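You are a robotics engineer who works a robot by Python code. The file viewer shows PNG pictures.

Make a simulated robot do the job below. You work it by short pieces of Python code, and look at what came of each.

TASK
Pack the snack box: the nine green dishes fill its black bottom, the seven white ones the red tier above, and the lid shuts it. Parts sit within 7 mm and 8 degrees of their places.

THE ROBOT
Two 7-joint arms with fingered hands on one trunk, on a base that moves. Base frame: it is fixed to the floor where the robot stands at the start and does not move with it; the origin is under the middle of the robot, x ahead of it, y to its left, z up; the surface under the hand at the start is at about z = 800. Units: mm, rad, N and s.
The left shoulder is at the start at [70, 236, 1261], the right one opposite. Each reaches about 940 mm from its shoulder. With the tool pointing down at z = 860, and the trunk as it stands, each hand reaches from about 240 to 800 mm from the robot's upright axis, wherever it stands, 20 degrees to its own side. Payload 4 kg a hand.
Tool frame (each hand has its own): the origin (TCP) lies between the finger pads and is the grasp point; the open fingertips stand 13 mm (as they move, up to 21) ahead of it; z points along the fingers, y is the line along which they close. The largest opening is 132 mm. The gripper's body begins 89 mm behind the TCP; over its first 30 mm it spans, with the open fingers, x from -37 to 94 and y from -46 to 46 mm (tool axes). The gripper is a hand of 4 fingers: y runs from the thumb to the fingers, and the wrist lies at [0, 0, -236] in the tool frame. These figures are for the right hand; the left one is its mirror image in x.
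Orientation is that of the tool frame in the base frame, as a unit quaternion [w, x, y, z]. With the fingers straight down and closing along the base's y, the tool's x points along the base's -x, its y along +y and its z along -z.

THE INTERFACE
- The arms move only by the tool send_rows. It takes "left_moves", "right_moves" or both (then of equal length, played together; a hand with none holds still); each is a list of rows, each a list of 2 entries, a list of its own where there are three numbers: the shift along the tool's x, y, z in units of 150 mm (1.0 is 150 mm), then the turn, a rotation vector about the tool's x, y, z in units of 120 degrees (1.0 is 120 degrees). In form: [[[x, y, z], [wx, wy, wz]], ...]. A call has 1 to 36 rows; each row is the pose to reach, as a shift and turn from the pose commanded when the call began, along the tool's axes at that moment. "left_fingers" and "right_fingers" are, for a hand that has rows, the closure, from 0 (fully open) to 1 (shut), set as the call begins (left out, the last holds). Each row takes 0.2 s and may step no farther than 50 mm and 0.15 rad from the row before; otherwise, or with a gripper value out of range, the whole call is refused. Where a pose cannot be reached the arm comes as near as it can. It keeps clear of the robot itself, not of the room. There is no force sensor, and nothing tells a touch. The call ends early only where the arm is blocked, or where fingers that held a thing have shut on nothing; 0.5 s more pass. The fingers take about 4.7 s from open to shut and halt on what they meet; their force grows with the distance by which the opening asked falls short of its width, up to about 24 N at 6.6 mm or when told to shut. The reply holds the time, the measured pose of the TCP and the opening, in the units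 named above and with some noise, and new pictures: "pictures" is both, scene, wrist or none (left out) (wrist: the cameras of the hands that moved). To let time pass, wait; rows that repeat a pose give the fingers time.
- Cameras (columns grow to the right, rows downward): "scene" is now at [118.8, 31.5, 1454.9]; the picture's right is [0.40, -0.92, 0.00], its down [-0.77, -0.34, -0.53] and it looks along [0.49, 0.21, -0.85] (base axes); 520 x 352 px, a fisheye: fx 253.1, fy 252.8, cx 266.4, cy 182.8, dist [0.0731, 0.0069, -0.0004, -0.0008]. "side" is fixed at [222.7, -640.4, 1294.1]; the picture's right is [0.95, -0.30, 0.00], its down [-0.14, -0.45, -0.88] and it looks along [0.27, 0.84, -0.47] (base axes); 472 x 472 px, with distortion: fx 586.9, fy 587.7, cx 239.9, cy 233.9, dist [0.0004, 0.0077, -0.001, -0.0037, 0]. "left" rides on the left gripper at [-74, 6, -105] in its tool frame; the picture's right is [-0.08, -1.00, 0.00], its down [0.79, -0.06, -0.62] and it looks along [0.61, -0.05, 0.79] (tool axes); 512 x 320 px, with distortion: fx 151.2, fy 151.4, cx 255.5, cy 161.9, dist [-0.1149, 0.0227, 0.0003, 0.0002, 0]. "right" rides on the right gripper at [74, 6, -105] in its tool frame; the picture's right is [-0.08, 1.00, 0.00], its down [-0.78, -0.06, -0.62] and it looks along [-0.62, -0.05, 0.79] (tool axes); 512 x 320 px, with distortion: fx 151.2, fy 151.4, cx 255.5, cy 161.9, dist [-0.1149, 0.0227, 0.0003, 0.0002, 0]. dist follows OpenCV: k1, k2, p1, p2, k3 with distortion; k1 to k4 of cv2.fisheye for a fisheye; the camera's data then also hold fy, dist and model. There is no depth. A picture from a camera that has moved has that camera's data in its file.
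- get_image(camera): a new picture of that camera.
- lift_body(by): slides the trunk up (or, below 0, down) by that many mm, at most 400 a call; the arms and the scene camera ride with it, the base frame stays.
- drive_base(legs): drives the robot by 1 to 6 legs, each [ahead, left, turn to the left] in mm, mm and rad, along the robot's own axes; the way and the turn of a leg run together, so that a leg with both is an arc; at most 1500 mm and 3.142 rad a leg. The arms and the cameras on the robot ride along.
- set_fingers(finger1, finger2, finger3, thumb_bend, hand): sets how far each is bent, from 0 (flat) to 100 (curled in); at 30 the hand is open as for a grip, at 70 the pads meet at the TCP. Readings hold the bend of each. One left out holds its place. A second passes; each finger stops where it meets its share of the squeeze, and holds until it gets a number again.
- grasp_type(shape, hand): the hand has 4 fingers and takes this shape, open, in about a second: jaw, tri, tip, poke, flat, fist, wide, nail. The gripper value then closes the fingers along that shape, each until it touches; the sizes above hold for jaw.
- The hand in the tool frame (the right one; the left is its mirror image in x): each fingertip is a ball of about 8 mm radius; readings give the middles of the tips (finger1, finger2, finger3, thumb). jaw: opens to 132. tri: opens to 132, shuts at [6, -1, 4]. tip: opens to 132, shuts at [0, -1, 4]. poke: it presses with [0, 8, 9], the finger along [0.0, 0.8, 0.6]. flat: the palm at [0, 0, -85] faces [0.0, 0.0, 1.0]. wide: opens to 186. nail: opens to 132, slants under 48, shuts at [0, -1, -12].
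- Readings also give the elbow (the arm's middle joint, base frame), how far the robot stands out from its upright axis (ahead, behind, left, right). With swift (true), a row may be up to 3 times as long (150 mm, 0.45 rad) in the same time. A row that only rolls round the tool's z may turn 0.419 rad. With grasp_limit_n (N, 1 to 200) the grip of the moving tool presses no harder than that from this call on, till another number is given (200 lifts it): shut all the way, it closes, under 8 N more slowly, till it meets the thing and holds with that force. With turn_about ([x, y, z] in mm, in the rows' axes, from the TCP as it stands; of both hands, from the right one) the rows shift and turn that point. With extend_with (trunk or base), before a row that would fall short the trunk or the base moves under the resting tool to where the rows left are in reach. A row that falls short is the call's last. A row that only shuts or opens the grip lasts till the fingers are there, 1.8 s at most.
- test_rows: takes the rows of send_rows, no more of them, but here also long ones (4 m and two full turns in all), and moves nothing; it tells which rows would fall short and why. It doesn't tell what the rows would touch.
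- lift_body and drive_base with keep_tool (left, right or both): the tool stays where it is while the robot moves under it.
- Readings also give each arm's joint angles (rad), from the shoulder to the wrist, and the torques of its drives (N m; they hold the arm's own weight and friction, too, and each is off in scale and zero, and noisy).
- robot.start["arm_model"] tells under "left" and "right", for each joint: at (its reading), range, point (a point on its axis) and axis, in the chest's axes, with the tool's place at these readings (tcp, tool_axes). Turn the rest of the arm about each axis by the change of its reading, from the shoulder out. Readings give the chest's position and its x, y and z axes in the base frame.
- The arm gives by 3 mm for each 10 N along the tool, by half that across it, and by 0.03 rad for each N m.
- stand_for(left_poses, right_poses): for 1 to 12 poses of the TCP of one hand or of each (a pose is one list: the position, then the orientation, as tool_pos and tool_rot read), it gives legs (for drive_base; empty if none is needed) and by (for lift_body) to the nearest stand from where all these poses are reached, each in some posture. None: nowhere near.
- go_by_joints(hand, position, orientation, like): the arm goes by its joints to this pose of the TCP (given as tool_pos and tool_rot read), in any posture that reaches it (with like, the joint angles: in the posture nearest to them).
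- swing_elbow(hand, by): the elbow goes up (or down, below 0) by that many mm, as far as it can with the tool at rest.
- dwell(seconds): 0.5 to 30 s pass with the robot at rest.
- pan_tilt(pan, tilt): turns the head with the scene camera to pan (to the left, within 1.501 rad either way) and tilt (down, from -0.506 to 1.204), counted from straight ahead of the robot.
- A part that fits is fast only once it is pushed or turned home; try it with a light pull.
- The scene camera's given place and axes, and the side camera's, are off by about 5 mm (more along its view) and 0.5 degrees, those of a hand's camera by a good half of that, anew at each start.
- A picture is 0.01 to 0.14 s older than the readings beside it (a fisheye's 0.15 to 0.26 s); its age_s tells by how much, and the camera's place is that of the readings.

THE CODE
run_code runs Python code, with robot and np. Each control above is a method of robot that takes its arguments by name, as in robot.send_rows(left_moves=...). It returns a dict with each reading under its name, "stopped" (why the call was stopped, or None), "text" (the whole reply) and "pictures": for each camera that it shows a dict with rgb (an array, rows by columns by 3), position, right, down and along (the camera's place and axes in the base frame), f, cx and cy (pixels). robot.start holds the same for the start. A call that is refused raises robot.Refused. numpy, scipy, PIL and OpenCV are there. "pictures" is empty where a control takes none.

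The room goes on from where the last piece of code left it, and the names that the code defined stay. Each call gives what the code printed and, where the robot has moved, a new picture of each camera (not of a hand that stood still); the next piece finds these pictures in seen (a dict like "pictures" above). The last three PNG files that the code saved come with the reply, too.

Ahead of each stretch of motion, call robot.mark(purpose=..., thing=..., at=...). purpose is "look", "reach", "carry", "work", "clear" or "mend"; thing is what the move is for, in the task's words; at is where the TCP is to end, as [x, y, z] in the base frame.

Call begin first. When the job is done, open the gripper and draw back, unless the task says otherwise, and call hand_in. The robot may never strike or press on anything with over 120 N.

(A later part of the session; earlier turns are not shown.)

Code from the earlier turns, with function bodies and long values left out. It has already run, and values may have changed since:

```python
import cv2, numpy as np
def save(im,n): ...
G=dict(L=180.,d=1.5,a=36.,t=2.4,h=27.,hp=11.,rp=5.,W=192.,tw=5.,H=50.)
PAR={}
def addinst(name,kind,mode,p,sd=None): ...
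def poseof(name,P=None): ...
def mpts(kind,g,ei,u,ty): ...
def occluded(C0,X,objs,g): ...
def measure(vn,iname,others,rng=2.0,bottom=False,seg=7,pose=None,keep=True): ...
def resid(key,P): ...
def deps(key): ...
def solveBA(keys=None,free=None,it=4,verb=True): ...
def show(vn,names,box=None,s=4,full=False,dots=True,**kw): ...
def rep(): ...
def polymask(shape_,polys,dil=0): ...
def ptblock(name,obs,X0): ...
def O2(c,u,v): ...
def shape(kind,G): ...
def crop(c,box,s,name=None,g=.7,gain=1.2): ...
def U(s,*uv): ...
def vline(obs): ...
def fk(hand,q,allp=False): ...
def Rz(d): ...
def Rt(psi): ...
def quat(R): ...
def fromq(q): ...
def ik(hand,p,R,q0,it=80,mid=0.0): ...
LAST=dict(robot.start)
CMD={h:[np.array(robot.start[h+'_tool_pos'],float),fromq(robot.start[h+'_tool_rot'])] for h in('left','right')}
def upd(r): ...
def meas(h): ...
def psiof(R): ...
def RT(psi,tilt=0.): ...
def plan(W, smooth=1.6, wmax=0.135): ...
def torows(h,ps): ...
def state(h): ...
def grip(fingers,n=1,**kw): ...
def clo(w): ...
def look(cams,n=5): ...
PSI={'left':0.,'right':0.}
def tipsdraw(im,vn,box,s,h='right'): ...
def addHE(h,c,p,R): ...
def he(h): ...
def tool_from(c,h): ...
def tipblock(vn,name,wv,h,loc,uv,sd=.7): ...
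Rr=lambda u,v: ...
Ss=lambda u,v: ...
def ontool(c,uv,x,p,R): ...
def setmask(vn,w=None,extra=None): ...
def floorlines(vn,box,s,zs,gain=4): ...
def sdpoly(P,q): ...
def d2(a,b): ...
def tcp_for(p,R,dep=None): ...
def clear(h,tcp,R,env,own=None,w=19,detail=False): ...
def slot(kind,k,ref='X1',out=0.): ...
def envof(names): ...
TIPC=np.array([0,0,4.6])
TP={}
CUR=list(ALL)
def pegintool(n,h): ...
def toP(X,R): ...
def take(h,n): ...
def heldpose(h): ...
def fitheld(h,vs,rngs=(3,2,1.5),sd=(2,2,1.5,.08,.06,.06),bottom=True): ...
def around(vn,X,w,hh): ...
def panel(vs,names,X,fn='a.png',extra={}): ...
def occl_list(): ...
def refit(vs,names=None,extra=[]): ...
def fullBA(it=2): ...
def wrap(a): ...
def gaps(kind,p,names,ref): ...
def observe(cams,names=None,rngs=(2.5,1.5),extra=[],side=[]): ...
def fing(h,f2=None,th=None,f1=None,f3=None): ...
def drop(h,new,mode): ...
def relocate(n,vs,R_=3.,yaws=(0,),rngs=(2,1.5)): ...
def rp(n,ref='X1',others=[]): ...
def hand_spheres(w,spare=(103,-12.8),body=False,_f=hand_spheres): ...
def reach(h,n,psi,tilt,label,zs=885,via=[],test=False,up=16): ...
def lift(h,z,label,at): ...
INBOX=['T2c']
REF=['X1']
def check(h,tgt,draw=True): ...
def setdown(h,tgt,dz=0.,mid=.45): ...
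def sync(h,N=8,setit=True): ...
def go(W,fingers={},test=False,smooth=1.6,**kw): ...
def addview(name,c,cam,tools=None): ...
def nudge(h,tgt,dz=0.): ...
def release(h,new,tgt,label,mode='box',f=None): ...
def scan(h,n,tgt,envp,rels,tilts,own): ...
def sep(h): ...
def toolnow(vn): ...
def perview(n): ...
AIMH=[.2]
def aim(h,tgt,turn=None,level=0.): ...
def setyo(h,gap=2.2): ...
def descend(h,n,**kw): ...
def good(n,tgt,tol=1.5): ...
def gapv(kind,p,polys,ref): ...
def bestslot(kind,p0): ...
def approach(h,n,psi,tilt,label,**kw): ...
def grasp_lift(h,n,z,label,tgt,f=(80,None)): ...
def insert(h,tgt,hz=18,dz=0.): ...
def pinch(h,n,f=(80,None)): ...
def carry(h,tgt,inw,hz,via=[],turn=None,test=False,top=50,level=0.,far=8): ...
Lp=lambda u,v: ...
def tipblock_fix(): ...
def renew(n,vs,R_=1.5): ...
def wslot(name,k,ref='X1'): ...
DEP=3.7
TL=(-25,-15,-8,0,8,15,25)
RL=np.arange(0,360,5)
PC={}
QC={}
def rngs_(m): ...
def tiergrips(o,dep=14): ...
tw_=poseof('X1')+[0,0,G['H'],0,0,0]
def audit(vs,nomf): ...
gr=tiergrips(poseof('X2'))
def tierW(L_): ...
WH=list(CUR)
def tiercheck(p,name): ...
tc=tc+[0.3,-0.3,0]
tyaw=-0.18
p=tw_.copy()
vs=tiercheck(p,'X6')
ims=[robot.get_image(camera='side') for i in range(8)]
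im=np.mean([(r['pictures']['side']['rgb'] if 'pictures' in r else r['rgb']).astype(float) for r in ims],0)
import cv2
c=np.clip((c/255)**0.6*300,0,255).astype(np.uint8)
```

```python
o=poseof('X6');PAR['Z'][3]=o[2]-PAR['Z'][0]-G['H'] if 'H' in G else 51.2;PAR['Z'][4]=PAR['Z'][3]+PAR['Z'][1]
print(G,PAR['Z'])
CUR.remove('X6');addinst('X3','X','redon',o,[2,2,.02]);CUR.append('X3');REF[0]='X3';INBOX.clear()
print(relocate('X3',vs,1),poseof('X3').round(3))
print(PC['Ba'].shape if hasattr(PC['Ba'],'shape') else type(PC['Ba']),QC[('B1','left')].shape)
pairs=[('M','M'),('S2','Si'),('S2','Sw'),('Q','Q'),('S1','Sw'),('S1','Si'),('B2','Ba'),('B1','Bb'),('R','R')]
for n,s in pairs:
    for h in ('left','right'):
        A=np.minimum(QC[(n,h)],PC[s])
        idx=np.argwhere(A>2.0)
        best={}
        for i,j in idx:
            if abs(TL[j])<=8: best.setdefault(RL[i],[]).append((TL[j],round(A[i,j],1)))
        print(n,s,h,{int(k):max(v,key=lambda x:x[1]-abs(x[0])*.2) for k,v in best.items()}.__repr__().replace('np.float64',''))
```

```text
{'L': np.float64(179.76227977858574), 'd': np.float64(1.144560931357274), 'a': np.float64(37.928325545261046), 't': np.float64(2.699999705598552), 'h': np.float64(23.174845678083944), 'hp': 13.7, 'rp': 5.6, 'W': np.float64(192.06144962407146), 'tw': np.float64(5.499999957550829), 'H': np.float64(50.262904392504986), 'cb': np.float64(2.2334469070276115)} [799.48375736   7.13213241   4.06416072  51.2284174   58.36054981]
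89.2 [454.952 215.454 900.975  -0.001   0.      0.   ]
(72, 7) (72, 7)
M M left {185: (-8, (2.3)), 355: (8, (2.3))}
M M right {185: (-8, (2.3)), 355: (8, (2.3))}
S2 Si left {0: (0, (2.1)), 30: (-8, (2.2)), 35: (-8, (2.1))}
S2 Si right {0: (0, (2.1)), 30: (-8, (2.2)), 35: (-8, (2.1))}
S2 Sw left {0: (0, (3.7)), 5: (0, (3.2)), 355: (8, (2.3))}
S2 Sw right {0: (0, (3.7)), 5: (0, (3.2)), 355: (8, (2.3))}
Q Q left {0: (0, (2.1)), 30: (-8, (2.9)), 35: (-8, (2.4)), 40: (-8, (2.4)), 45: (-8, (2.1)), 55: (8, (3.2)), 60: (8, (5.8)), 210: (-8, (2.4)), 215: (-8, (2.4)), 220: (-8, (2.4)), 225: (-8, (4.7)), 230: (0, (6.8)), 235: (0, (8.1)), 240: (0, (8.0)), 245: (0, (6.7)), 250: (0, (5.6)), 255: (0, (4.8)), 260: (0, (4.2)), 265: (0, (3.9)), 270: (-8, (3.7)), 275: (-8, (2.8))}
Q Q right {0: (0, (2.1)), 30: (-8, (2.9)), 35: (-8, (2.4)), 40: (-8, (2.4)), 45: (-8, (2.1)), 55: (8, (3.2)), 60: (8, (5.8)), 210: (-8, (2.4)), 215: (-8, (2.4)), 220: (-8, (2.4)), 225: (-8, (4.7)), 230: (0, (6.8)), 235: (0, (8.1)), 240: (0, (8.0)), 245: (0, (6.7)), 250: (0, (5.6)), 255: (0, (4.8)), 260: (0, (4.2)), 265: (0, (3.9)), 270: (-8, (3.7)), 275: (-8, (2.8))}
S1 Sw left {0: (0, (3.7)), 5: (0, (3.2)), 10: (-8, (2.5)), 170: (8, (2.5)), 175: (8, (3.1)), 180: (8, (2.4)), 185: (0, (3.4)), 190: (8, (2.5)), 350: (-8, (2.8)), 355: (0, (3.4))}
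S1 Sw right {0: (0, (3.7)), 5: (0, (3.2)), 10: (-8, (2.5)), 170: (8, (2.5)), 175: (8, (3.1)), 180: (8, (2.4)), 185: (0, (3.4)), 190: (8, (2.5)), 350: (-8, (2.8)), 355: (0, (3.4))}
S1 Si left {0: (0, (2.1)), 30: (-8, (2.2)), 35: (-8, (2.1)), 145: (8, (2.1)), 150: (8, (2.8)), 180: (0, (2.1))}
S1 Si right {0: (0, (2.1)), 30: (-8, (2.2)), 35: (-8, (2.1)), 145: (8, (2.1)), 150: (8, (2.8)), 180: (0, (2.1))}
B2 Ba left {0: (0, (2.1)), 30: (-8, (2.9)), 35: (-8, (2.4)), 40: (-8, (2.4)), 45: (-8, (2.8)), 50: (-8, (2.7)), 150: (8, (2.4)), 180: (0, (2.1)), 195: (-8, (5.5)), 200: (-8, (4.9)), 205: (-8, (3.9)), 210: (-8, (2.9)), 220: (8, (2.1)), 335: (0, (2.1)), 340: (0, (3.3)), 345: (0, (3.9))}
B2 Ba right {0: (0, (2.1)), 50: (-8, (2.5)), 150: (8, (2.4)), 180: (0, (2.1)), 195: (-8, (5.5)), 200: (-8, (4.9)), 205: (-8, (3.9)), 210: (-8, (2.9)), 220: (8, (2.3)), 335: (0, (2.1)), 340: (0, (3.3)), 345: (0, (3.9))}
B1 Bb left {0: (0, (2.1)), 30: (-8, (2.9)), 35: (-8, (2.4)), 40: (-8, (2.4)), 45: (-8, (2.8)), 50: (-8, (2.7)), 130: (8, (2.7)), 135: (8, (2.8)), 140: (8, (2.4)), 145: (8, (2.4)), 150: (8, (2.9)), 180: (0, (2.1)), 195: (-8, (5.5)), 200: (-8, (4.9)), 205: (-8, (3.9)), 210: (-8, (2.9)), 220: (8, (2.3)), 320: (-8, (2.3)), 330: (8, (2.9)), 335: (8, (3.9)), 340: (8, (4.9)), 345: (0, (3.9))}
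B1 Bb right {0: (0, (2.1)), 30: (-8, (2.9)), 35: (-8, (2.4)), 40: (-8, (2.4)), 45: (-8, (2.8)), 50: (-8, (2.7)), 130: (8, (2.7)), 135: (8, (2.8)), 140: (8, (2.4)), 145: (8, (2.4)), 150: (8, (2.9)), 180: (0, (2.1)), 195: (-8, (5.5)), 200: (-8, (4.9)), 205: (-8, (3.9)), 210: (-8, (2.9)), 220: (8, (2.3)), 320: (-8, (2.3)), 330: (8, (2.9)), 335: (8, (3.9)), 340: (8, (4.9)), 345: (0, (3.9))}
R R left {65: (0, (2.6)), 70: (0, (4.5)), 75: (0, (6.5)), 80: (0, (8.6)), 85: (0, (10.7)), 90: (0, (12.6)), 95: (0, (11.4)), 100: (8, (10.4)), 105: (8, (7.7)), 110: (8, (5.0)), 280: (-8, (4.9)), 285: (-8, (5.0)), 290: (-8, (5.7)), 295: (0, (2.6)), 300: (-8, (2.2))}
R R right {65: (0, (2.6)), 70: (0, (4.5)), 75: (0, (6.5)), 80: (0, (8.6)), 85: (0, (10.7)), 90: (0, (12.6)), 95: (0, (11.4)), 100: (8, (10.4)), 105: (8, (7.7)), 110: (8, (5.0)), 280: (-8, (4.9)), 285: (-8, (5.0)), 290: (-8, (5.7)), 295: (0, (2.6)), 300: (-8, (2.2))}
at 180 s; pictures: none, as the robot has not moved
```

```python
KL=2
SL={'M':'M','B1':'Bb','S1':'Sw','R':'R','B2':'Ba','Q':'Q','S2':'Si'}
def mkslots():
    for s in SL.values(): addinst(s+'_',s[0],'tier',wslot(s,KL,'X3'))
mkslots()
order=['M','B1','R','S1','B2','Q','S2']
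rl={'M':[0,5,175,180,185,190,350,355],'B1':[195,200,205,335,340,345],'R':[75,90,100,280,285,290],'S1':[355,0,5,175,180,185],'B2':[195,200,205,340,345],'Q':[55,60,230,235,240,250],'S2':[0,25,180,240,255,270,285,300]}
C_=list(CUR)
for i,n in enumerate(order):
    print('==',n,np.degrees(poseof(n)[3]).round(1),'->',wslot(SL[n],KL,'X3')[:3].round(1),round(wrap(np.degrees(wslot(SL[n],KL,'X3')[3])),1))
    CUR[:]=[c for c in C_ if c not in order[:i]]
    scan('left',n,wslot(SL[n],KL,'X3'),envof(['X3']+[SL[m]+'_' for m in order[:i+1]]),rl[n],(-8,0,8),SL[n]+'_')
CUR[:]=C_
```

```text
== M -94.2 -> [514.9 275.3 881. ] -135.0
0 psi  -94  13.8 S2    2| -2.4 X3 0   13.0 S2    2| -1.2 X3 0   10.1 X3    2| -0.0 X3 0
5 psi  -89  10.3 S2    2| -3.6 X3 0    8.2 S2    2| -2.7 X3 0    6.2 S2    2| -1.8 X3 0
175 psi   81  20.8 X3    4| -1.8 X3 0   32.9 X3    4| -2.7 X3 0   43.2 X3    3| -3.6 X3 0
180 psi   86  17.4 X3    3| -0.0 X3 0   28.1 X3    3| -1.2 X3 0   36.3 X3    3| -2.4 X3 0
185 psi   91  12.9 X3    3|  2.0 X3 0   23.1 X3    3|  0.7 X3 0   27.5 X3    3| -0.7 X3 0
190 psi   96   8.6 X3    3| -3.4 X3 3   15.8 X3    3| -0.0 X3 1   18.5 X3    3| -1.1 X3 1
350 psi -104   4.0 X3    2| -1.1 X3 1    1.5 X3    2| -0.0 X3 1   -0.7 X3    2| -3.4 X3 2
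355 psi  -99  12.8 X3    2| -0.7 X3 0   10.1 X3    2|  0.7 X3 0    5.6 X3    2|  2.0 X3 0
== B1 -39.6 -> [454.9 155.5 881. ] -90.0
195 psi  155  25.1 B1    3|  5.5 X3 2   26.5 B1    3|  3.9 X3 2   27.7 B1    3|  2.0 X3 2
200 psi  160  28.8 B1    2|  4.9 X3 2   27.8 B1    2|  3.3 X3 2   26.7 B1    2|  1.6 X3 2
205 psi  165  26.0 B1    2|  3.9 X3 2   24.2 B1    2|  2.1 X3 2   22.4 B1    2|  0.6 X3 2
335 psi  -65  22.4 B1    3|  0.6 X3 3   24.2 B1    3|  2.1 X3 3   26.0 B1    3|  3.9 X3 3
340 psi  -60  18.1 R     3|  1.6 X3 3   22.0 R     3|  3.3 X3 3   25.9 R     3|  4.9 X3 3
345 psi  -55  16.0 R     3|  2.0 X3 3   19.5 R     3|  3.9 X3 3   23.0 R     3|  5.5 X3 3
== R 166.1 -> [522.3 192.9 881. ] 90.0
75 psi -119   3.9 X3    1|  4.6 X3 1    9.9 X3    1|  6.4 X3 1   15.8 X3    1|  8.0 X3 1
90 psi -104  12.8 X3    1| 11.0 X3 1   19.3 B2    3| 12.2 M_ 1   22.5 B2    3| 12.3 M_ 1
100 psi  -94   4.3 X3    3|  6.6 X3 0   14.7 X3    3|  8.5 X3 0   15.9 S1    2| 10.3 X3 0
280 psi   86   8.7 X3    2|  4.9 X3 2    6.0 X3    2|  2.3 X3 2   -2.7 X3    2| -0.1 X3 2
285 psi   91  17.6 X3    2|  5.0 X3 2   12.1 X3    2|  2.3 X3 2    2.0 X3    2| -0.3 X3 2
290 psi   96  26.4 X3    2|  5.7 X3 2   17.0 X3    2|  2.9 X3 2    6.4 X3    2|  0.3 X3 2
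== S1 112.6 -> [410.1 290.4 881. ] 90.0
355 psi  108  23.4 B2    1|  3.3 X3 0   23.4 B2    1|  3.5 X3 0   23.3 B2    1|  2.2 X3 0
0 psi  113  21.8 B2    1|  3.3 X3 0   21.8 B2    1|  3.4 X3 0   20.4 X3    5|  3.3 X3 0
5 psi  118  20.3 B2    1|  3.6 X3 0   20.2 B2    1|  3.2 X3 1   17.2 X3    5|  1.5 X3 1
175 psi  -72   5.6 wall  2| -4.0 X3 3    5.4 wall  2| -0.5 X3 3    5.1 wall  2|  3.1 X3 3
180 psi  -67   6.1 wall  2| -2.3 X3 3    5.8 wall  2| -0.4 X3 3    5.5 wall  2|  2.4 X3 3
185 psi  -62   6.8 wall  2|  2.2 X3 0    6.4 wall  2|  3.9 X3 0    6.1 wall  2|  2.2 M_ 2
== B2 150.7 -> [395.  215.5 881. ] 180.0
195 psi  -14  12.0 wall  5|  5.5 X3 2    6.6 wall  5|  3.9 X3 2    1.7 wall  5|  2.0 X3 2
200 psi   -9  11.8 wall  5|  4.9 X3 2    6.3 wall  5|  3.3 X3 2    1.3 wall  5|  1.6 X3 2
205 psi   -4  11.7 wall  5|  3.9 X3 2    6.2 wall  5|  2.1 X3 2    1.1 wall  5|  0.6 X3 2
340 psi  131  16.3 wall  4|  1.6 X3 3    8.5 X3    2|  3.3 X3 3   -0.1 X3    2|  4.9 X3 3
345 psi  136  15.5 wall  4|  2.0 X3 3   13.7 X3    2|  3.9 X3 3    4.5 X3    2|  5.5 X3 3
== Q -40.2 -> [455.  260.4 881. ] 90.0
55 psi   15  -7.8 X3    3|  7.7 M_ 1    1.4 X3    3|  6.3 X3 2   10.7 X3    3|  3.2 X3 2
60 psi   20 -12.3 X3    3|  8.0 M_ 1   -3.9 X3    3|  8.0 M_ 1    5.2 X3    3|  8.0 M_ 1
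230 psi -170  20.9 wall  4|  7.5 Ba_1   23.7 S2    1|  6.8 X3 2   14.0 X3    2|  3.4 X3 2
235 psi -165  21.1 wall  4|  7.7 Ba_1   23.2 S2    1|  7.7 Ba_1   15.3 X3    4|  7.7 Ba_1
240 psi -160  21.5 wall  4|  6.7 X3 0   21.0 X3    1|  7.7 X3 0   13.3 X3    1|  8.0 Ba_1
250 psi -150  19.4 X3    1|  4.6 X3 0   13.6 X3    1|  5.3 X3 0    7.6 X3    1|  5.9 X3 0
== S2 -7.8 -> [484.9 215.4 881. ] -0.0
0 psi   -8  -4.9 X3    1| -0.2 X3 3    3.5 X3    1|  2.1 X3 2   10.0 X3    1| -0.2 X3 2
25 psi   17  11.4 X3    1|  0.5 X3 3   21.2 X3    1|  1.8 X3 3   21.1 wall  5|  0.6 X3 2
180 psi  172 -12.5 X3    2| -0.2 X3 3   -6.3 X3    2|  2.1 X3 2   -7.9 X3    2| -0.2 X3 2
240 psi -128  21.9 wall  3|  1.4 Q_ 1   22.4 wall  3|  1.4 Q_ 1   15.1 X3    4|  1.4 Q_ 1
255 psi -113  19.3 wall  3|  1.6 R_ 0   19.6 wall  3|  1.6 R_ 0   14.5 X3    5|  1.6 R_ 0
270 psi  -98  19.0 wall  3|  1.6 R_ 0   19.1 wall  3|  1.6 R_ 0   14.8 X3    4|  1.6 R_ 0
285 psi  -83  19.3 wall  2|  1.6 R_ 0   19.2 wall  2|  1.6 R_ 0   15.0 X3    4|  1.6 R_ 0
300 psi  -68  19.4 X3    1|  1.4 Bb_1   13.2 X3    1|  1.4 Bb_1    6.0 X3    1|  1.4 Bb_1
at 180 s; pictures: none, as the robot has not moved
```

```python
CUR[:]=['S2','X3']
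scan('left','S2',wslot('Si',KL,'X3'),envof(['X3']+[s+'_' for s in SL.values()]),list(range(15,235,10)),(-8,0,8),'Si_')
CUR[:]=C_
def chain(h,L_):
    P_=[];p0=CMD[h][0];ps0=PSI[h]
    for p,ps,tl in L_:
        k=int(abs(ps-ps0)//80)+1
        for j in range(1,k+1): P_.append((p0+(np.array(p,float)-p0)*j/k,RT(ps0+(ps-ps0)*j/k,tl)))
        p0=np.array(p,float);ps0=ps
    t=robot.test_rows(**{h+'_moves':torows(h,P_)})['text']
    print(h,len(P_),'OK' if 'every row is in reach' in t else t[:700])
    if 'every row is in reach' not in t: print([ (i+1,p.round().tolist()) for i,(p,R) in enumerate(P_)])
def pp(n,s,ps,ps2,tl=0):
    a=poseof(n)[:2];b=wslot(s,KL,'X3')[:2]
    return [(np.r_[a,935],ps,tl),(np.r_[a,837],ps,tl),(np.r_[a,948],ps,tl),(np.r_[b,950],ps2,tl),(np.r_[b,895],ps2,tl),(np.r_[b,935],ps2,tl)]
up_={h:[(CMD[h][0]+[0,0,45],PSI[h],0)] for h in CMD}
chain('left',up_['left']+pp('M','M',91,50,-8)+pp('S1','Sw',113,90)+pp('B2','Ba',136,165))
chain('left',up_['left']+pp('M','M',91,50,-8)+pp('Q','Q',198,148)+pp('S2','Si',17,25))
chain('left',up_['left']+pp('Q','Q',198,148)+pp('S2','Si',235,243))
chain('right',up_['right']+pp('B1','Bb',156,106,-4)+pp('R','R',96,20,-8)+pp('S1','Sw',113,90))
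chain('right',up_['right']+pp('R','R',96,20,-8)+pp('B2','Ba',136,165))
chain('right',up_['right']+pp('B1','Bb',156,106,-4)+pp('R','R',250,174,0))
```

```text
15 psi    7   4.6 X3    1| -4.0 X3 3   14.4 X3    1| -0.7 X3 3   19.6 wall  5|  2.0 X3 2
25 psi   17  11.4 X3    1|  0.5 X3 3   21.2 X3    1|  1.8 X3 3   21.1 wall  5|  0.6 X3 2
35 psi   27  15.1 X3    4|  2.0 R_ 1   24.1 X3    4| -0.5 X3 2   23.5 wall  5| -3.2 X3 2
45 psi   37  14.8 X3    4|  1.1 R_ 1   24.9 X3    4| -0.6 X3 2   26.7 wall  5| -4.0 X3 2
55 psi   47  14.9 X3    4|  0.8 R_ 1   25.7 X3    4|  0.8 R_ 1   30.6 wall  5|  0.8 R_ 1
65 psi   57  15.4 X3    4|  0.8 R_ 1   26.5 X3    4|  0.8 R_ 1   35.1 wall  5|  0.8 R_ 1
75 psi   67  15.6 X3    4|  0.8 R_ 1   26.7 X3    4|  0.8 R_ 1   37.8 wall  4|  0.8 R_ 1
85 psi   77  11.1 X3    3|  0.8 R_ 1   22.0 X3    3|  0.8 R_ 1   32.3 X3    3|  0.8 R_ 1
95 psi   87   1.9 X3    3|  0.8 R_ 1   12.1 X3    3|  0.8 R_ 1   19.0 X3    3|  0.8 R_ 1
105 psi   97  -7.3 X3    3|  0.8 R_ 1   -1.4 X3    3|  0.8 R_ 1    1.2 X3    3|  0.8 R_ 1
115 psi  107 -10.8 X3    3|  0.8 R_ 1  -12.1 X3    3|  0.8 R_ 1  -11.6 X3    3|  0.8 R_ 1
125 psi  117  -5.0 X3    3|  0.8 R_ 1  -10.3 X3    3|  0.8 R_ 1  -11.9 X3    3|  0.8 R_ 1
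135 psi  127 -11.0 X3    3| -4.0 X3 3   -9.7 X3    2| -0.6 X3 3   -9.9 X3    3|  1.1 R_ 1
145 psi  137 -12.4 X3    3| -3.2 X3 3  -12.4 X3    3| -0.5 X3 3  -11.3 X3    2|  2.0 R_ 1
155 psi  147 -11.5 X3    3|  0.6 X3 3  -12.4 X3    2|  1.8 X3 2  -12.5 X3    3|  0.5 X3 2
165 psi  157  -8.0 X3    2|  2.0 X3 3  -11.7 X3    2| -0.7 X3 2  -10.9 X3    2| -4.0 X3 2
175 psi  167  -9.9 X3    2|  1.0 X3 3   -7.0 X3    2|  0.6 X3 2  -11.0 X3    2| -2.1 X3 2
185 psi  177 -11.2 X3    2| -2.1 X3 3  -11.3 X3    2|  0.6 X3 3   -5.7 X3    2|  1.0 X3 2
195 psi -173   5.2 X3    2| -4.0 X3 3   -4.1 X3    2| -0.7 X3 3  -13.0 X3    2|  2.0 X3 2
205 psi -163  15.8 X3    2| -4.0 X3 3    5.8 X3    2| -0.7 X3 3   -4.1 X3    2|  0.6 X3 2
215 psi -153  25.1 X3    2|  1.3 Q_ 1   15.2 X3    2| -0.5 X3 2    5.0 X3    2| -3.2 X3 2
225 psi -143  26.7 wall  3|  1.2 Q_ 1   23.3 X3    2| -0.6 X3 2   13.3 X3    2| -4.0 X3 2
left 20 left hand would fall short: row 9, 10, 11, 12, 15, 16, 17, 18, 19, 20 (row 9: the arm would meet the other arm; short by 185.0 mm and 0.838 rad; another posture of the arm reaches the last pose; with extend_with the robot looks for a place from which the rows are in reach)
left fingertips at the last pose, as now bent (base frame): [[371.0, 215.0, 931.0], [393.0, 209.0, 930.0], [416.0, 203.0, 931.0], [398.0, 226.0, 932.0]]
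[(1, [455.0, 310.0, 934.0]), (2, [456.0, 339.0, 935.0]), (3, [456.0, 369.0, 935.0]), (4, [456.0, 369.0, 837.0]), (5, [456.0, 369.0, 948.0]), (6, [515.0, 275.0, 950.0]), (7, [515.0, 275.0, 895.0]), (8, [515.0, 275.0, 935.0]), (9, [614.0, 50.0, 935.0]), (10, [614.0, 50.0, 837.0]), (11, [614.0, 50.0, 948.0]), (12, [410.0, 290.0, 950.0]), (13, [410.0, 290.0, 895.0]), (14, [410.0, 290.0, 935.0]), (15, [626.0, 129.0, 935.0]), (16, [626.0, 129.0, 837.0]), (17, [626.0, 129.0, 948.0]), (18, [395.0, 215.0, 950.0]), (19, [395.0, 215.0, 895.0]), (20, [395.0, 215.0, 935.0])]
left 22 OK
left 14 left hand would fall short: row 12, 13, 14 (row 12: the arm would meet the other arm; short by 41.0 mm and 0.035 rad; the last pose is in reach with the trunk moved by 50.0 mm; with extend_with the robot looks for a place from which the rows are in reach)
left fingertips at the last pose, as now bent (base frame): [[481.0, 192.0, 931.0], [491.0, 212.0, 930.0], [502.0, 233.0, 931.0], [475.0, 221.0, 932.0]]
[(1, [455.0, 310.0, 934.0]), (2, [599.0, 263.0, 935.0]), (3, [599.0, 263.0, 837.0]), (4, [599.0, 263.0, 948.0]), (5, [455.0, 260.0, 950.0]), (6, [455.0, 260.0, 895.0]), (7, [455.0, 260.0, 935.0]), (8, [514.0, 307.0, 935.0]), (9, [572.0, 354.0, 935.0]), (10, [572.0, 354.0, 837.0]), (11, [572.0, 354.0, 948.0]), (12, [485.0, 215.0, 950.0]), (13, [485.0, 215.0, 895.0]), (14, [485.0, 215.0, 935.0])]
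right 21 right hand would fall short: row 19, 20, 21 (row 19: the arm would meet the other arm; short by 87.0 mm and 0.105 rad; the last pose is in reach with the trunk moved by -350.0 mm; with extend_with the robot looks for a place from which the rows are in reach)
right fingertips at the last pose, as now bent (base frame): [[403.0, 267.0, 930.0], [403.0, 290.0, 930.0], [403.0, 313.0, 930.0], [421.0, 290.0, 932.0]]
[(1, [456.0, 127.0, 935.0]), (2, [449.0, 54.0, 935.0]), (3, [443.0, -19.0, 935.0]), (4, [443.0, -19.0, 837.0]), (5, [443.0, -19.0, 948.0]), (6, [455.0, 156.0, 950.0]), (7, [455.0, 156.0, 895.0]), (8, [455.0, 156.0, 935.0]), (9, [474.0, 75.0, 935.0]), (10, [474.0, 75.0, 837.0]), (11, [474.0, 75.0, 948.0]), (12, [522.0, 193.0, 950.0]), (13, [522.0, 193.0, 895.0]), (14, [522.0, 193.0, 935.0]), (15, [568.0, 121.0, 935.0]), (16, [614.0, 50.0, 935.0]), (17, [614.0, 50.0, 837.0]), (18, [614.0, 50.0, 948.0]), (19, [410.0, 290.0, 950.0]), (20, [410.0, 290.0, 895.0]), (21, [410.0, 290.0, 935.0])]
right 15 right hand would fall short: row 14 (row 14: the arm would meet the other arm; short by 17.0 mm and 0.0 rad; another posture of the arm reaches the last pose; with extend_with the robot looks for a place from which the rows are in reach)
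right fingertips at the last pose, as now bent (base frame): [[415.0, 203.0, 930.0], [393.0, 208.0, 930.0], [371.0, 214.0, 930.0], [398.0, 226.0, 932.0]]
[(1, [456.0, 127.0, 935.0]), (2, [465.0, 101.0, 935.0]), (3, [474.0, 75.0, 935.0]), (4, [474.0, 75.0, 837.0]), (5, [474.0, 75.0, 948.0]), (6, [522.0, 193.0, 950.0]), (7, [522.0, 193.0, 895.0]), (8, [522.0, 193.0, 935.0]), (9, [574.0, 161.0, 935.0]), (10, [626.0, 129.0, 935.0]), (11, [626.0, 129.0, 837.0]), (12, [626.0, 129.0, 948.0]), (13, [395.0, 215.0, 950.0]), (14, [395.0, 215.0, 895.0]), (15, [395.0, 215.0, 935.0])]
right 15 right hand would fall short: row 10, 11, 12, 13 (row 10: joint 5, 7 at its end (1 is at the shoulder); short by 2.0 mm and 0.157 rad; another posture of the arm reaches the last pose; with extend_with the robot looks for a place from which the rows are in reach)
right fingertips at the last pose, as now bent (base frame): [[545.0, 183.0, 930.0], [522.0, 186.0, 930.0], [499.0, 188.0, 930.0], [524.0, 204.0, 932.0]]
[(1, [456.0, 127.0, 935.0]), (2, [449.0, 54.0, 935.0]), (3, [443.0, -19.0, 935.0]), (4, [443.0, -19.0, 837.0]), (5, [443.0, -19.0, 948.0]), (6, [455.0, 156.0, 950.0]), (7, [455.0, 156.0, 895.0]), (8, [455.0, 156.0, 935.0]), (9, [465.0, 115.0, 935.0]), (10, [474.0, 75.0, 935.0]), (11, [474.0, 75.0, 837.0]), (12, [474.0, 75.0, 948.0]), (13, [522.0, 193.0, 950.0]), (14, [522.0, 193.0, 895.0]), (15, [522.0, 193.0, 935.0])]
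at 180 s; pictures: scene, side
```

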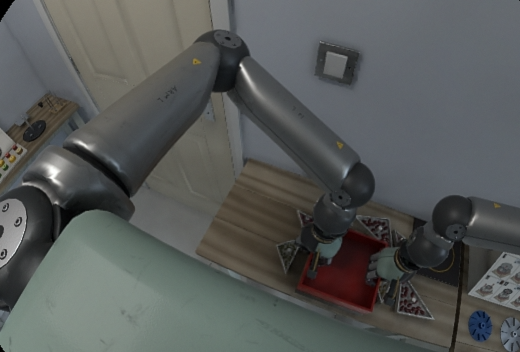

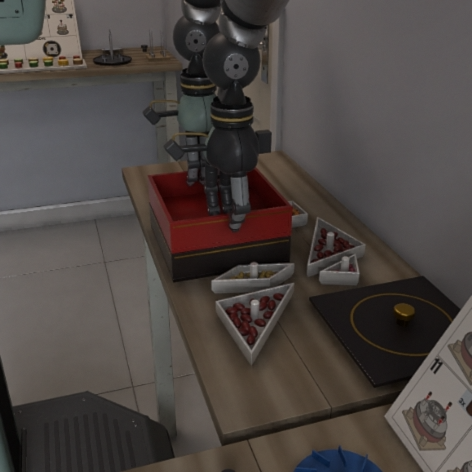

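```python
robot.mark(purpose='clear',thing='red tier',at=(CMD['right'][0]+[0,0,42]).round(1).tolist())
r=grip({'left':clo(22),'right':clo(22)})
for h in gr: print(h,LAST[h+'_grip_width'],LAST[h+'_bend'])
pM=poseof('M');pB=poseof('B1')
Wc={'left':[(CMD['left'][0]+[0,-2,40],PSI['left'],0,12),(np.r_[pM[:2]+[0,4],934],91,-8,30)],
    'right':[(CMD['right'][0]+[0,-2,40],PSI['right'],0,12),(np.r_[pB[:2]+[0,-20],925],156,0,30)]}
print(go(Wc,test=True))
```

```text
left t 182.2 pos [455.  309.9 889.5] err [-0.4 -0.5  0.4] rot err [-0.11  0.11 -0.05] grip 22.8 q [ 1.57  0.09 -2.    1.98 -1.18 -0.18  1.86] stopped None
 tips [[-22.8, 18.6, 4.6], [0.5, 19.3, 4.9], [23.4, 19.6, 5.1], [0.5, -20.4, 5.0]] [63.0, 63.0, 64.0, 63.0]
right t 182.2 pos [455.9 126.4 889.7] err [ 0.4 -0.2 -0.5] rot err [0.  0.  0.3] grip 21.5 q [ 1.57  0.76 -2.07  2.27 -1.17 -0.32  1.44] stopped None
 tips [[23.4, 19.3, 4.7], [-0.1, 19.1, 5.2], [-23.1, 19.1, 6.7], [0.6, -20.7, 3.7]] [63.0, 64.0, 63.0, 63.0]
right 21.5 [63.0, 64.0, 63.0, 63.0]
left 22.8 [63.0, 63.0, 64.0, 63.0]
25 rows every row is in reach
True
at 182 s; pictures: scene, right, left, side
```

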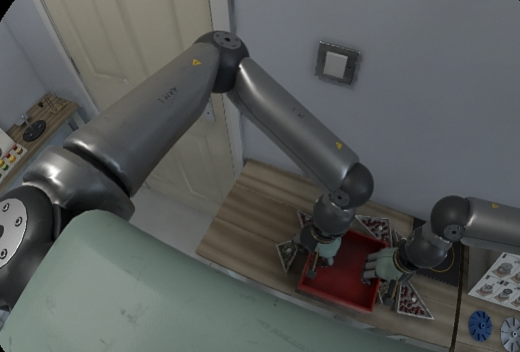

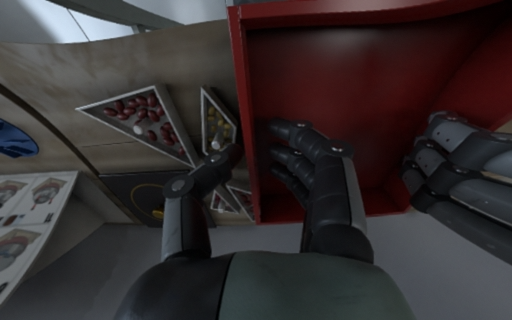

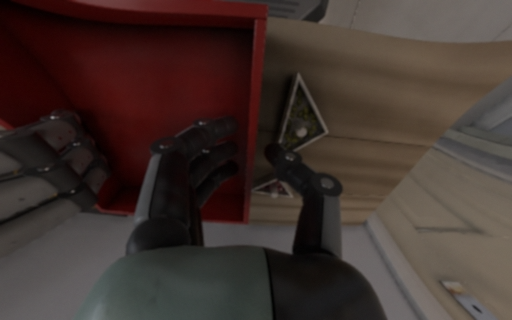

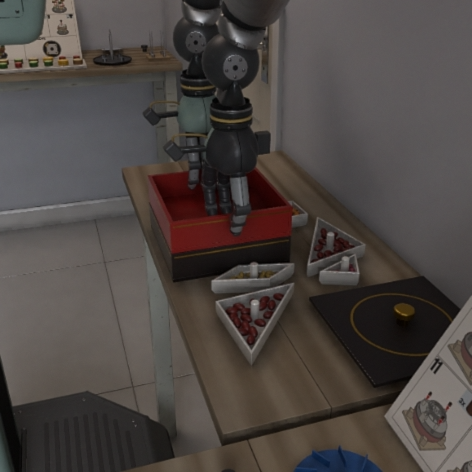

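```python
Wc['left'][0]=(CMD['left'][0]+[0,-1,42],PSI['left'],0,12);Wc['right'][0]=(CMD['right'][0]+[0,-2,42],PSI['right'],0,12)
go(Wc,grasp_limit_n=12)
robot.mark(purpose='reach',thing='white medium triangle dish',at=np.r_[pM[:2],837].round(1).tolist())
for h in ('left','right'): fing(h,63.5,66,0,0)
vs=observe(['left','right','side','scene'],rngs=(4,2.5,1.5))
print(poseof('X3').round(2),np.degrees(poseof('X3')[3]))
a=show(vs[0],CUR,s=2);b=show(vs[1],CUR,s=2)
save(np.vstack([a,b]),'a.png')
print(LAST['text'])
```

```text
left t 187.8 pos [455.9 374.3 933.9] err [-0.6  1.7 -0.1] rot err [ 0.11 -0.07 -0.03] grip 22.8 q [ 1.79  0.09 -2.09  2.11 -1.16 -0.    0.4 ] stopped None
right t 187.8 pos [444.2 -39.4 923.5] err [ 0.9 -0.4 -1.5] rot err [-0.14 -0.09 -0.01] grip 21.5 q [ 1.81  1.35 -2.2   2.29 -1.23 -0.22 -1.83] stopped None
fingers [47.0, 63.0, 47.0, 66.0] [[-23.1, 45.2, 7.9], [0.5, 19.3, 4.9], [23.4, 45.0, 8.0], [0.0, -16.1, 3.8]] pos [455.6, 374.2, 933.9] None
fingers [47.0, 63.0, 47.0, 66.0] [[23.1, 44.5, 7.5], [-0.9, 19.5, 5.0], [-23.6, 45.1, 7.8], [-0.3, -16.4, 4.1]] pos [444.3, -39.3, 923.6] None
left97 tool [456.4 372.4 934. ] err [-0.1 -0.2 -0. ] [0.17 0.14 0.  ] view [-0.03 -0.64  0.43] [ 0.06 -0.01 -0.11]
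right97 tool [443.2 -39.6 925.9] err [-0.1 -0.6  0.9] [-0.13 -0.04 -0.14] view [-0.14  1.34 -0.2 ] [0.14 0.18 0.15]
[454.95 215.46 900.98  -0.     0.     0.  ] -0.03359557132281632
clock: 190.4
left_tool_pos: [455.6, 374.2, 933.9]
left_tool_rot: [-0.05, 0.711, -0.699, -0.05]
left_grip_width: 80.1
left_shape: fingers
left_bend: [29.0, 63.0, 29.0, 66.0]
left_fingertips: [[-22.7, 76.0, 1.4], [0.5, 19.3, 4.9], [23.6, 76.3, 1.0], [0.0, -16.1, 3.8]]
left_joint angles: [1.794, 0.094, -2.094, 2.114, -1.157, -0.002, 0.401]
left_joint torques: [15.64, 0.92, 6.26, 1.06, -0.35, 0.18, -0.06]
left_elbow: [521.0, 563.0, 1395.6]
right_tool_pos: [444.3, -39.3, 923.6]
right_tool_rot: [0.001, 0.978, -0.208, 0.001]
right_grip_width: 50.8
right_shape: fingers
right_bend: [47.0, 63.0, 47.0, 66.0]
right_fingertips: [[23.1, 44.5, 7.5], [-0.9, 19.5, 5.0], [-23.6, 45.1, 7.8], [-0.3, -16.4, 4.1]]
right_joint angles: [1.81, 1.347, -2.201, 2.293, -1.234, -0.22, -1.836]
right_joint torques: [9.51, -4.37, 6.17, 1.07, -0.11, 0.15, 0.14]
right_elbow: [277.6, -245.8, 1335.7]
trunk travel left (down, up): [-810.0, 130.0]
robot x, y, heading: [103.1, 322.6, -0.001]
stands out: [488.0, 288.0, 320.0, 647.0]
chest position: [110.1, 320.8, 1329.5]
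chest axes: [[1.0, -0.0042, -0.0029], [0.0042, 1.0, 0.0016], [0.0029, -0.0016, 1.0]]
head pan, tilt: [0.415, 1.004]
at 190 s; pictures: scene, right, left, side, a.png
```

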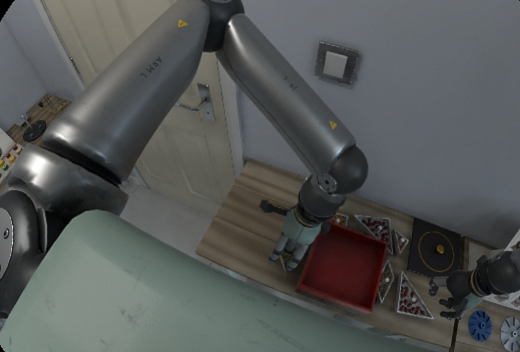

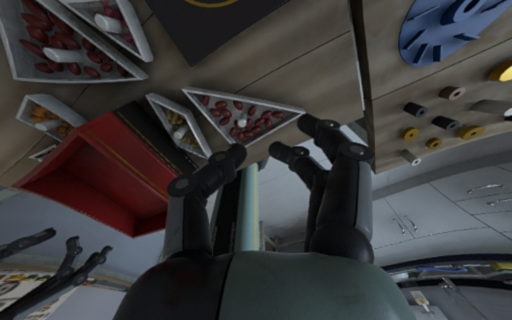

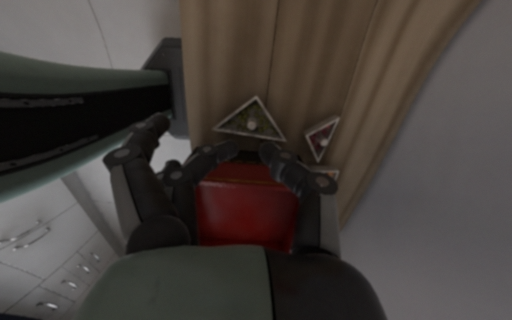

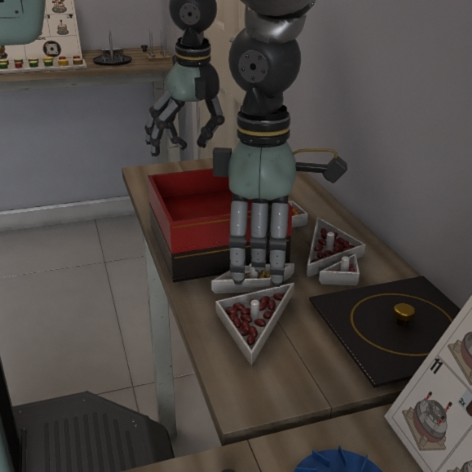

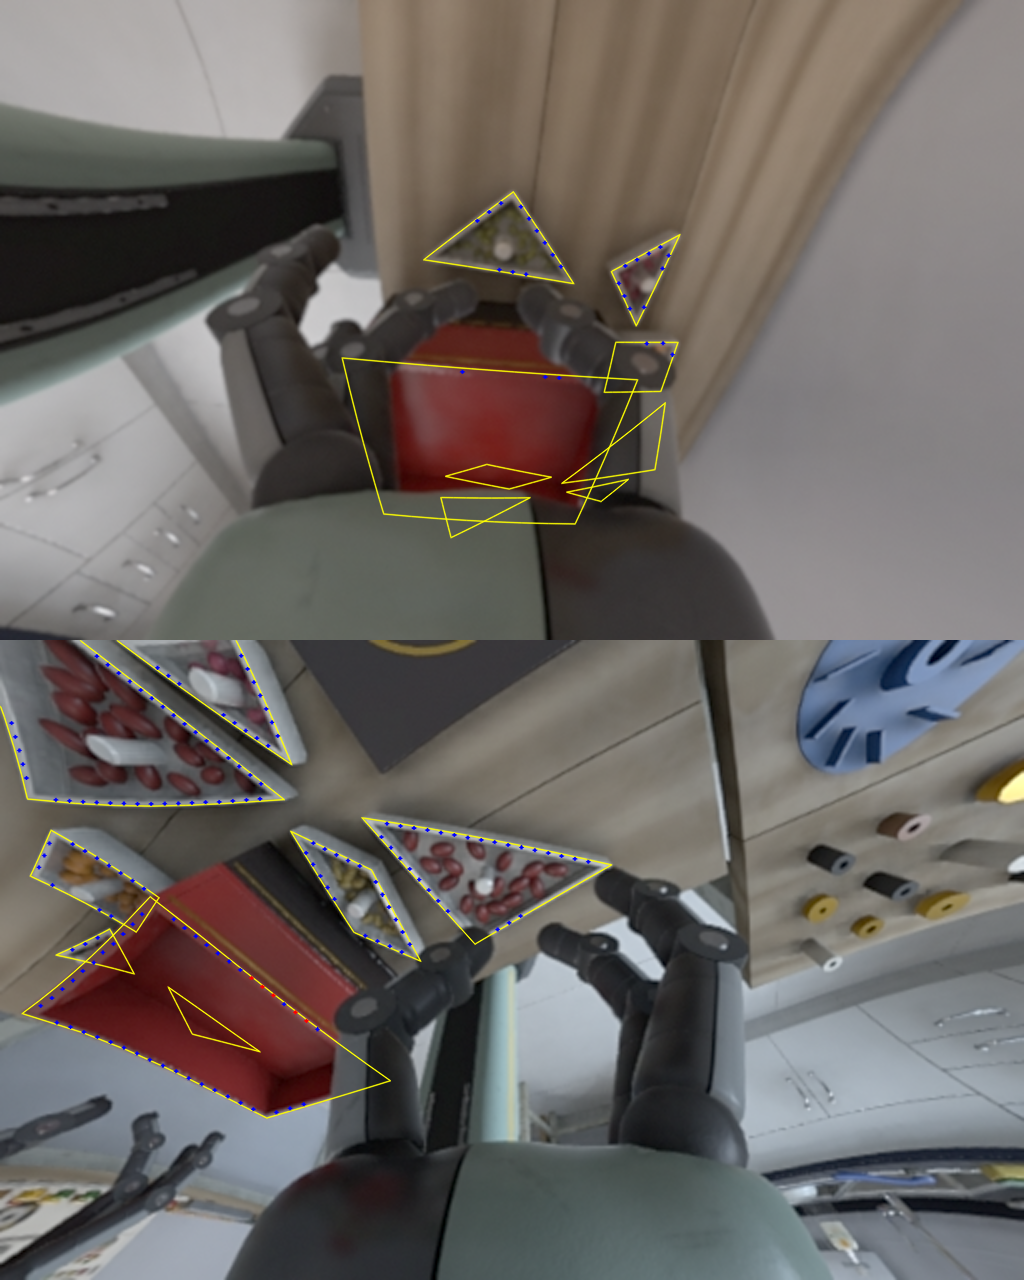

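```python
tgt=wslot('M',KL,'X3');envp=envof(['X3','M_']);env=envof(CUR);o=poseof('M')
for rel in (181,183,184,185,186,187,188):
    row=[]
    for t in (-14,-11,-8,-4,0):
        b=RT(np.degrees(tgt[3])+rel,t);a=RT(np.degrees(o[3])+rel,t)
        row.append('%4.1f %s%d'%clear('left',tcp_for(tgt,b),b,envp,'M_',w=9.5)+'/%4.1f %s%d'%clear('left',tcp_for(tgt,b),b,envp,'M_',w=17)+'/%4.1f'%clear('left',tcp_for(o,a),a,env,'M')[0])
    print(rel,'   '.join(row))
print(DEP,TIPC,AIMH)
b=RT(np.degrees(tgt[3])+185,-8);print(clear('left',tcp_for(tgt,b),b,envp,'M_',w=17,detail=True))
```

```text
181  3.5 X30/ 1.7 X30/ 7.9    3.0 X30/ 1.3 X30/12.3    2.6 X30/ 0.8 X30/16.5    2.0 X30/ 0.2 X30/21.9    1.3 X30/-0.4 X30/27.1
183  2.6 X33/ 2.6 X30/ 6.4    3.8 X30/ 2.1 X30/10.7    3.3 X30/ 1.6 X30/14.7    2.7 X30/ 1.0 X30/20.1    2.0 X30/ 0.4 X30/25.1
184  1.4 X33/ 1.4 X33/ 5.6    2.8 X33/ 2.5 X30/ 9.8    3.7 X30/ 2.1 X30/13.8    3.1 X30/ 1.4 X30/19.1    2.4 X30/ 0.8 X30/24.1
185  0.1 X33/ 0.1 X33/ 4.9    1.6 X33/ 1.6 X33/ 8.9    2.9 X33/ 2.5 X30/12.9    3.5 X30/ 1.8 X30/18.1    2.8 X30/ 1.1 X30/23.1
186 -1.0 X33/-1.0 X33/ 4.1    0.3 X33/ 0.3 X33/ 8.0    1.6 X33/ 1.6 X33/12.1    3.4 X33/ 2.1 X31/17.2    3.2 X30/ 1.5 X30/22.0
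187 -2.4 X33/-2.4 X33/ 3.3   -1.0 X33/-1.0 X33/ 7.2    0.4 X33/ 0.4 X33/11.2    2.0 X33/ 1.8 X31/16.2    3.2 X31/ 1.3 X31/20.8
188 -3.6 X33/-3.6 X33/ 2.5   -2.2 X33/-2.2 X33/ 6.3   -1.1 X33/-1.1 X33/10.4    0.7 X33/ 0.7 X33/15.3    2.5 X33/ 1.1 X31/19.2
3.7 [0.  0.  4.6] [0.5]
(2.5, 'X3', 0)
at 190 s; pictures: none, as the robot has not moved
```

```python
DEP=3.8
ok=approach('left','M',90.3,-8,'white medium triangle dish',zs=895);print(ok,LAST['left_bend'],LAST['right_bend'])
```

```text
left t 191.9 pos [459.  368.2 857.3] err [1.3 0.3 0.2] rot err [0.19 0.05 0.19] grip 97.8 q [ 1.64  0.03 -2.22  1.96 -1.08 -0.12  0.32] stopped None
left98 tool [457.3 367.5 857.3] err [-0.4 -0.4  0.2] [0.13 0.18 0.17] view [-0.81 -0.97  1.  ] [ 0.03 -0.04  0.03]
[456.45 368.58 822.66  -1.64] [ 1.9  0.7 20.9]
left t 193.2 pos [457.2 368.3 837.1] err [-0.9 -0.1  0.2] rot err [0.19 0.05 0.19] grip 105.2 q [ 1.6   0.01 -2.24  1.92 -1.06 -0.15  0.3 ] stopped None
left99 tool [455.9 367.8 837. ] err [-2.1 -0.6  0.1] [0.19 0.13 0.16] view [-0.51  0.03  0.68] [-0.01 -0.01  0.03]
 peg [-0.7 -0.5  0.7] [[0.5, 19.3, 4.9], [0.0, -16.1, 3.8]]
True [4.0, 63.0, 6.0, 66.0] [11.0, 63.0, 9.0, 66.0]
at 193 s; pictures: scene, right, left, side, b.png
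```

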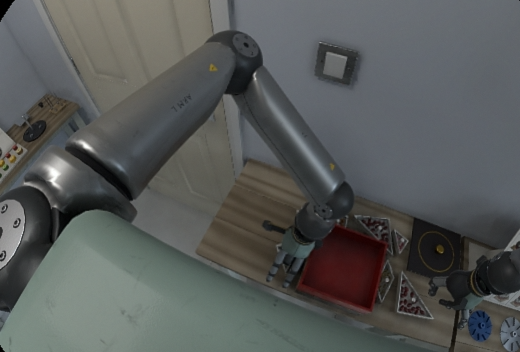

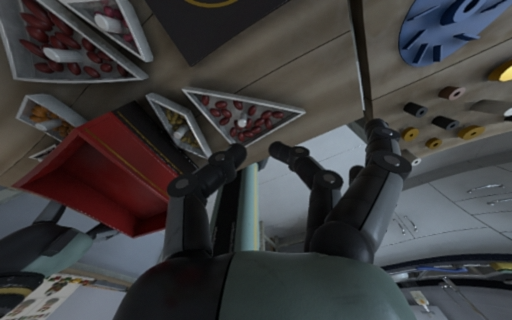

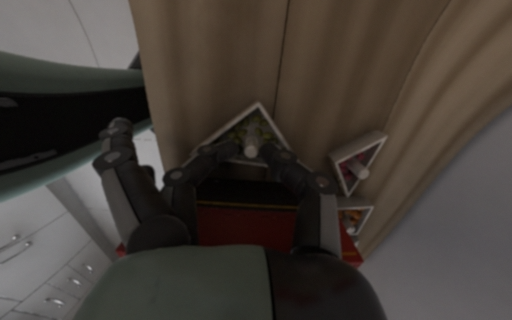

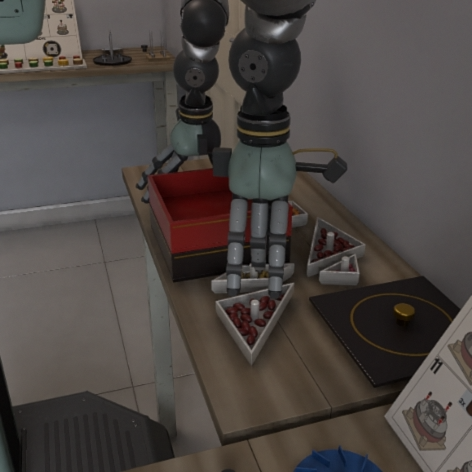

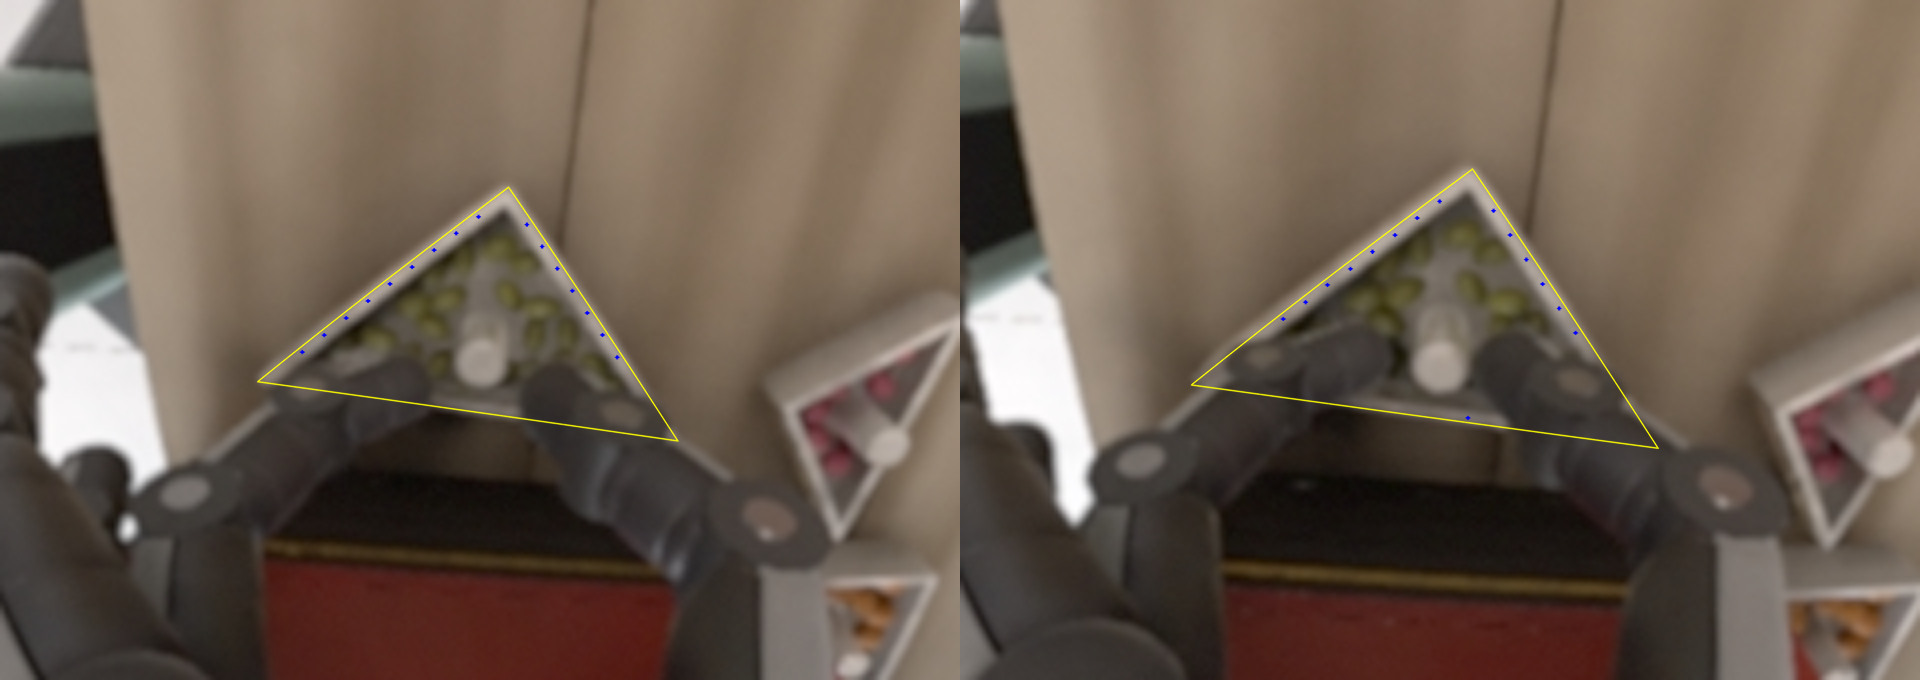

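```python
tgt=wslot('M',KL,'X3')
print(grasp_lift('left','M',950,'white medium triangle dish',tgt,f=(80,67.7)))
```

```text
fingers [0.0, 70.0, 0.0, 67.0] [[-22.6, 104.1, -12.9], [0.4, 10.6, 2.7], [23.2, 103.1, -13.4], [-0.1, -15.2, 4.6]] pos [456.3, 369.9, 838.4] None
left100 tool [455.8 368.9 837.5] err [-2.2  0.6  0.6] [0.24 0.09 0.14] view [-1.6  -0.22 -0.37] [ 0.03  0.01 -0.04]
 sep 25.8
held M@100 [457.6 368.6 822.7] [-93.6   0.1   0. ] change [1.6 0.  0. ] [0.6 0.1 0. ] sd [0.1  0.13 0.47] [0.3 1.1 1.1] peg [ 0.5 -1.8  1. ] [14, 1]
left t 196.3 pos [458.6 368.4 949.5] err [ 0.5  0.  -0.5] rot err [ 0.11 -0.03  0.19] grip 106.8 q [ 1.83  0.09 -2.07  2.12 -1.17  0.04  0.4 ] stopped None
left101 tool [457.8 367.6 950. ] err [-0.3 -0.7  0. ] [0.2  0.15 0.21] view [ 0.12 -0.35 -0.28] [ 0.04 -0.01 -0.06]
[[0.4, 10.6, 2.7], [-0.1, -15.2, 4.6]]
held M@101 [458.6 367.4 934.6] [-91.8   2.    4.3] change [-1.   0.1 -0.6] [1.7 1.9 4.2] sd [0.1  0.13 0.29] [0.2 1.1 0.3] peg [ 1.  -1.8  1.6] [15, 14]
 sep 25.8
True
at 196 s; pictures: scene, right, left, side, a.png
```

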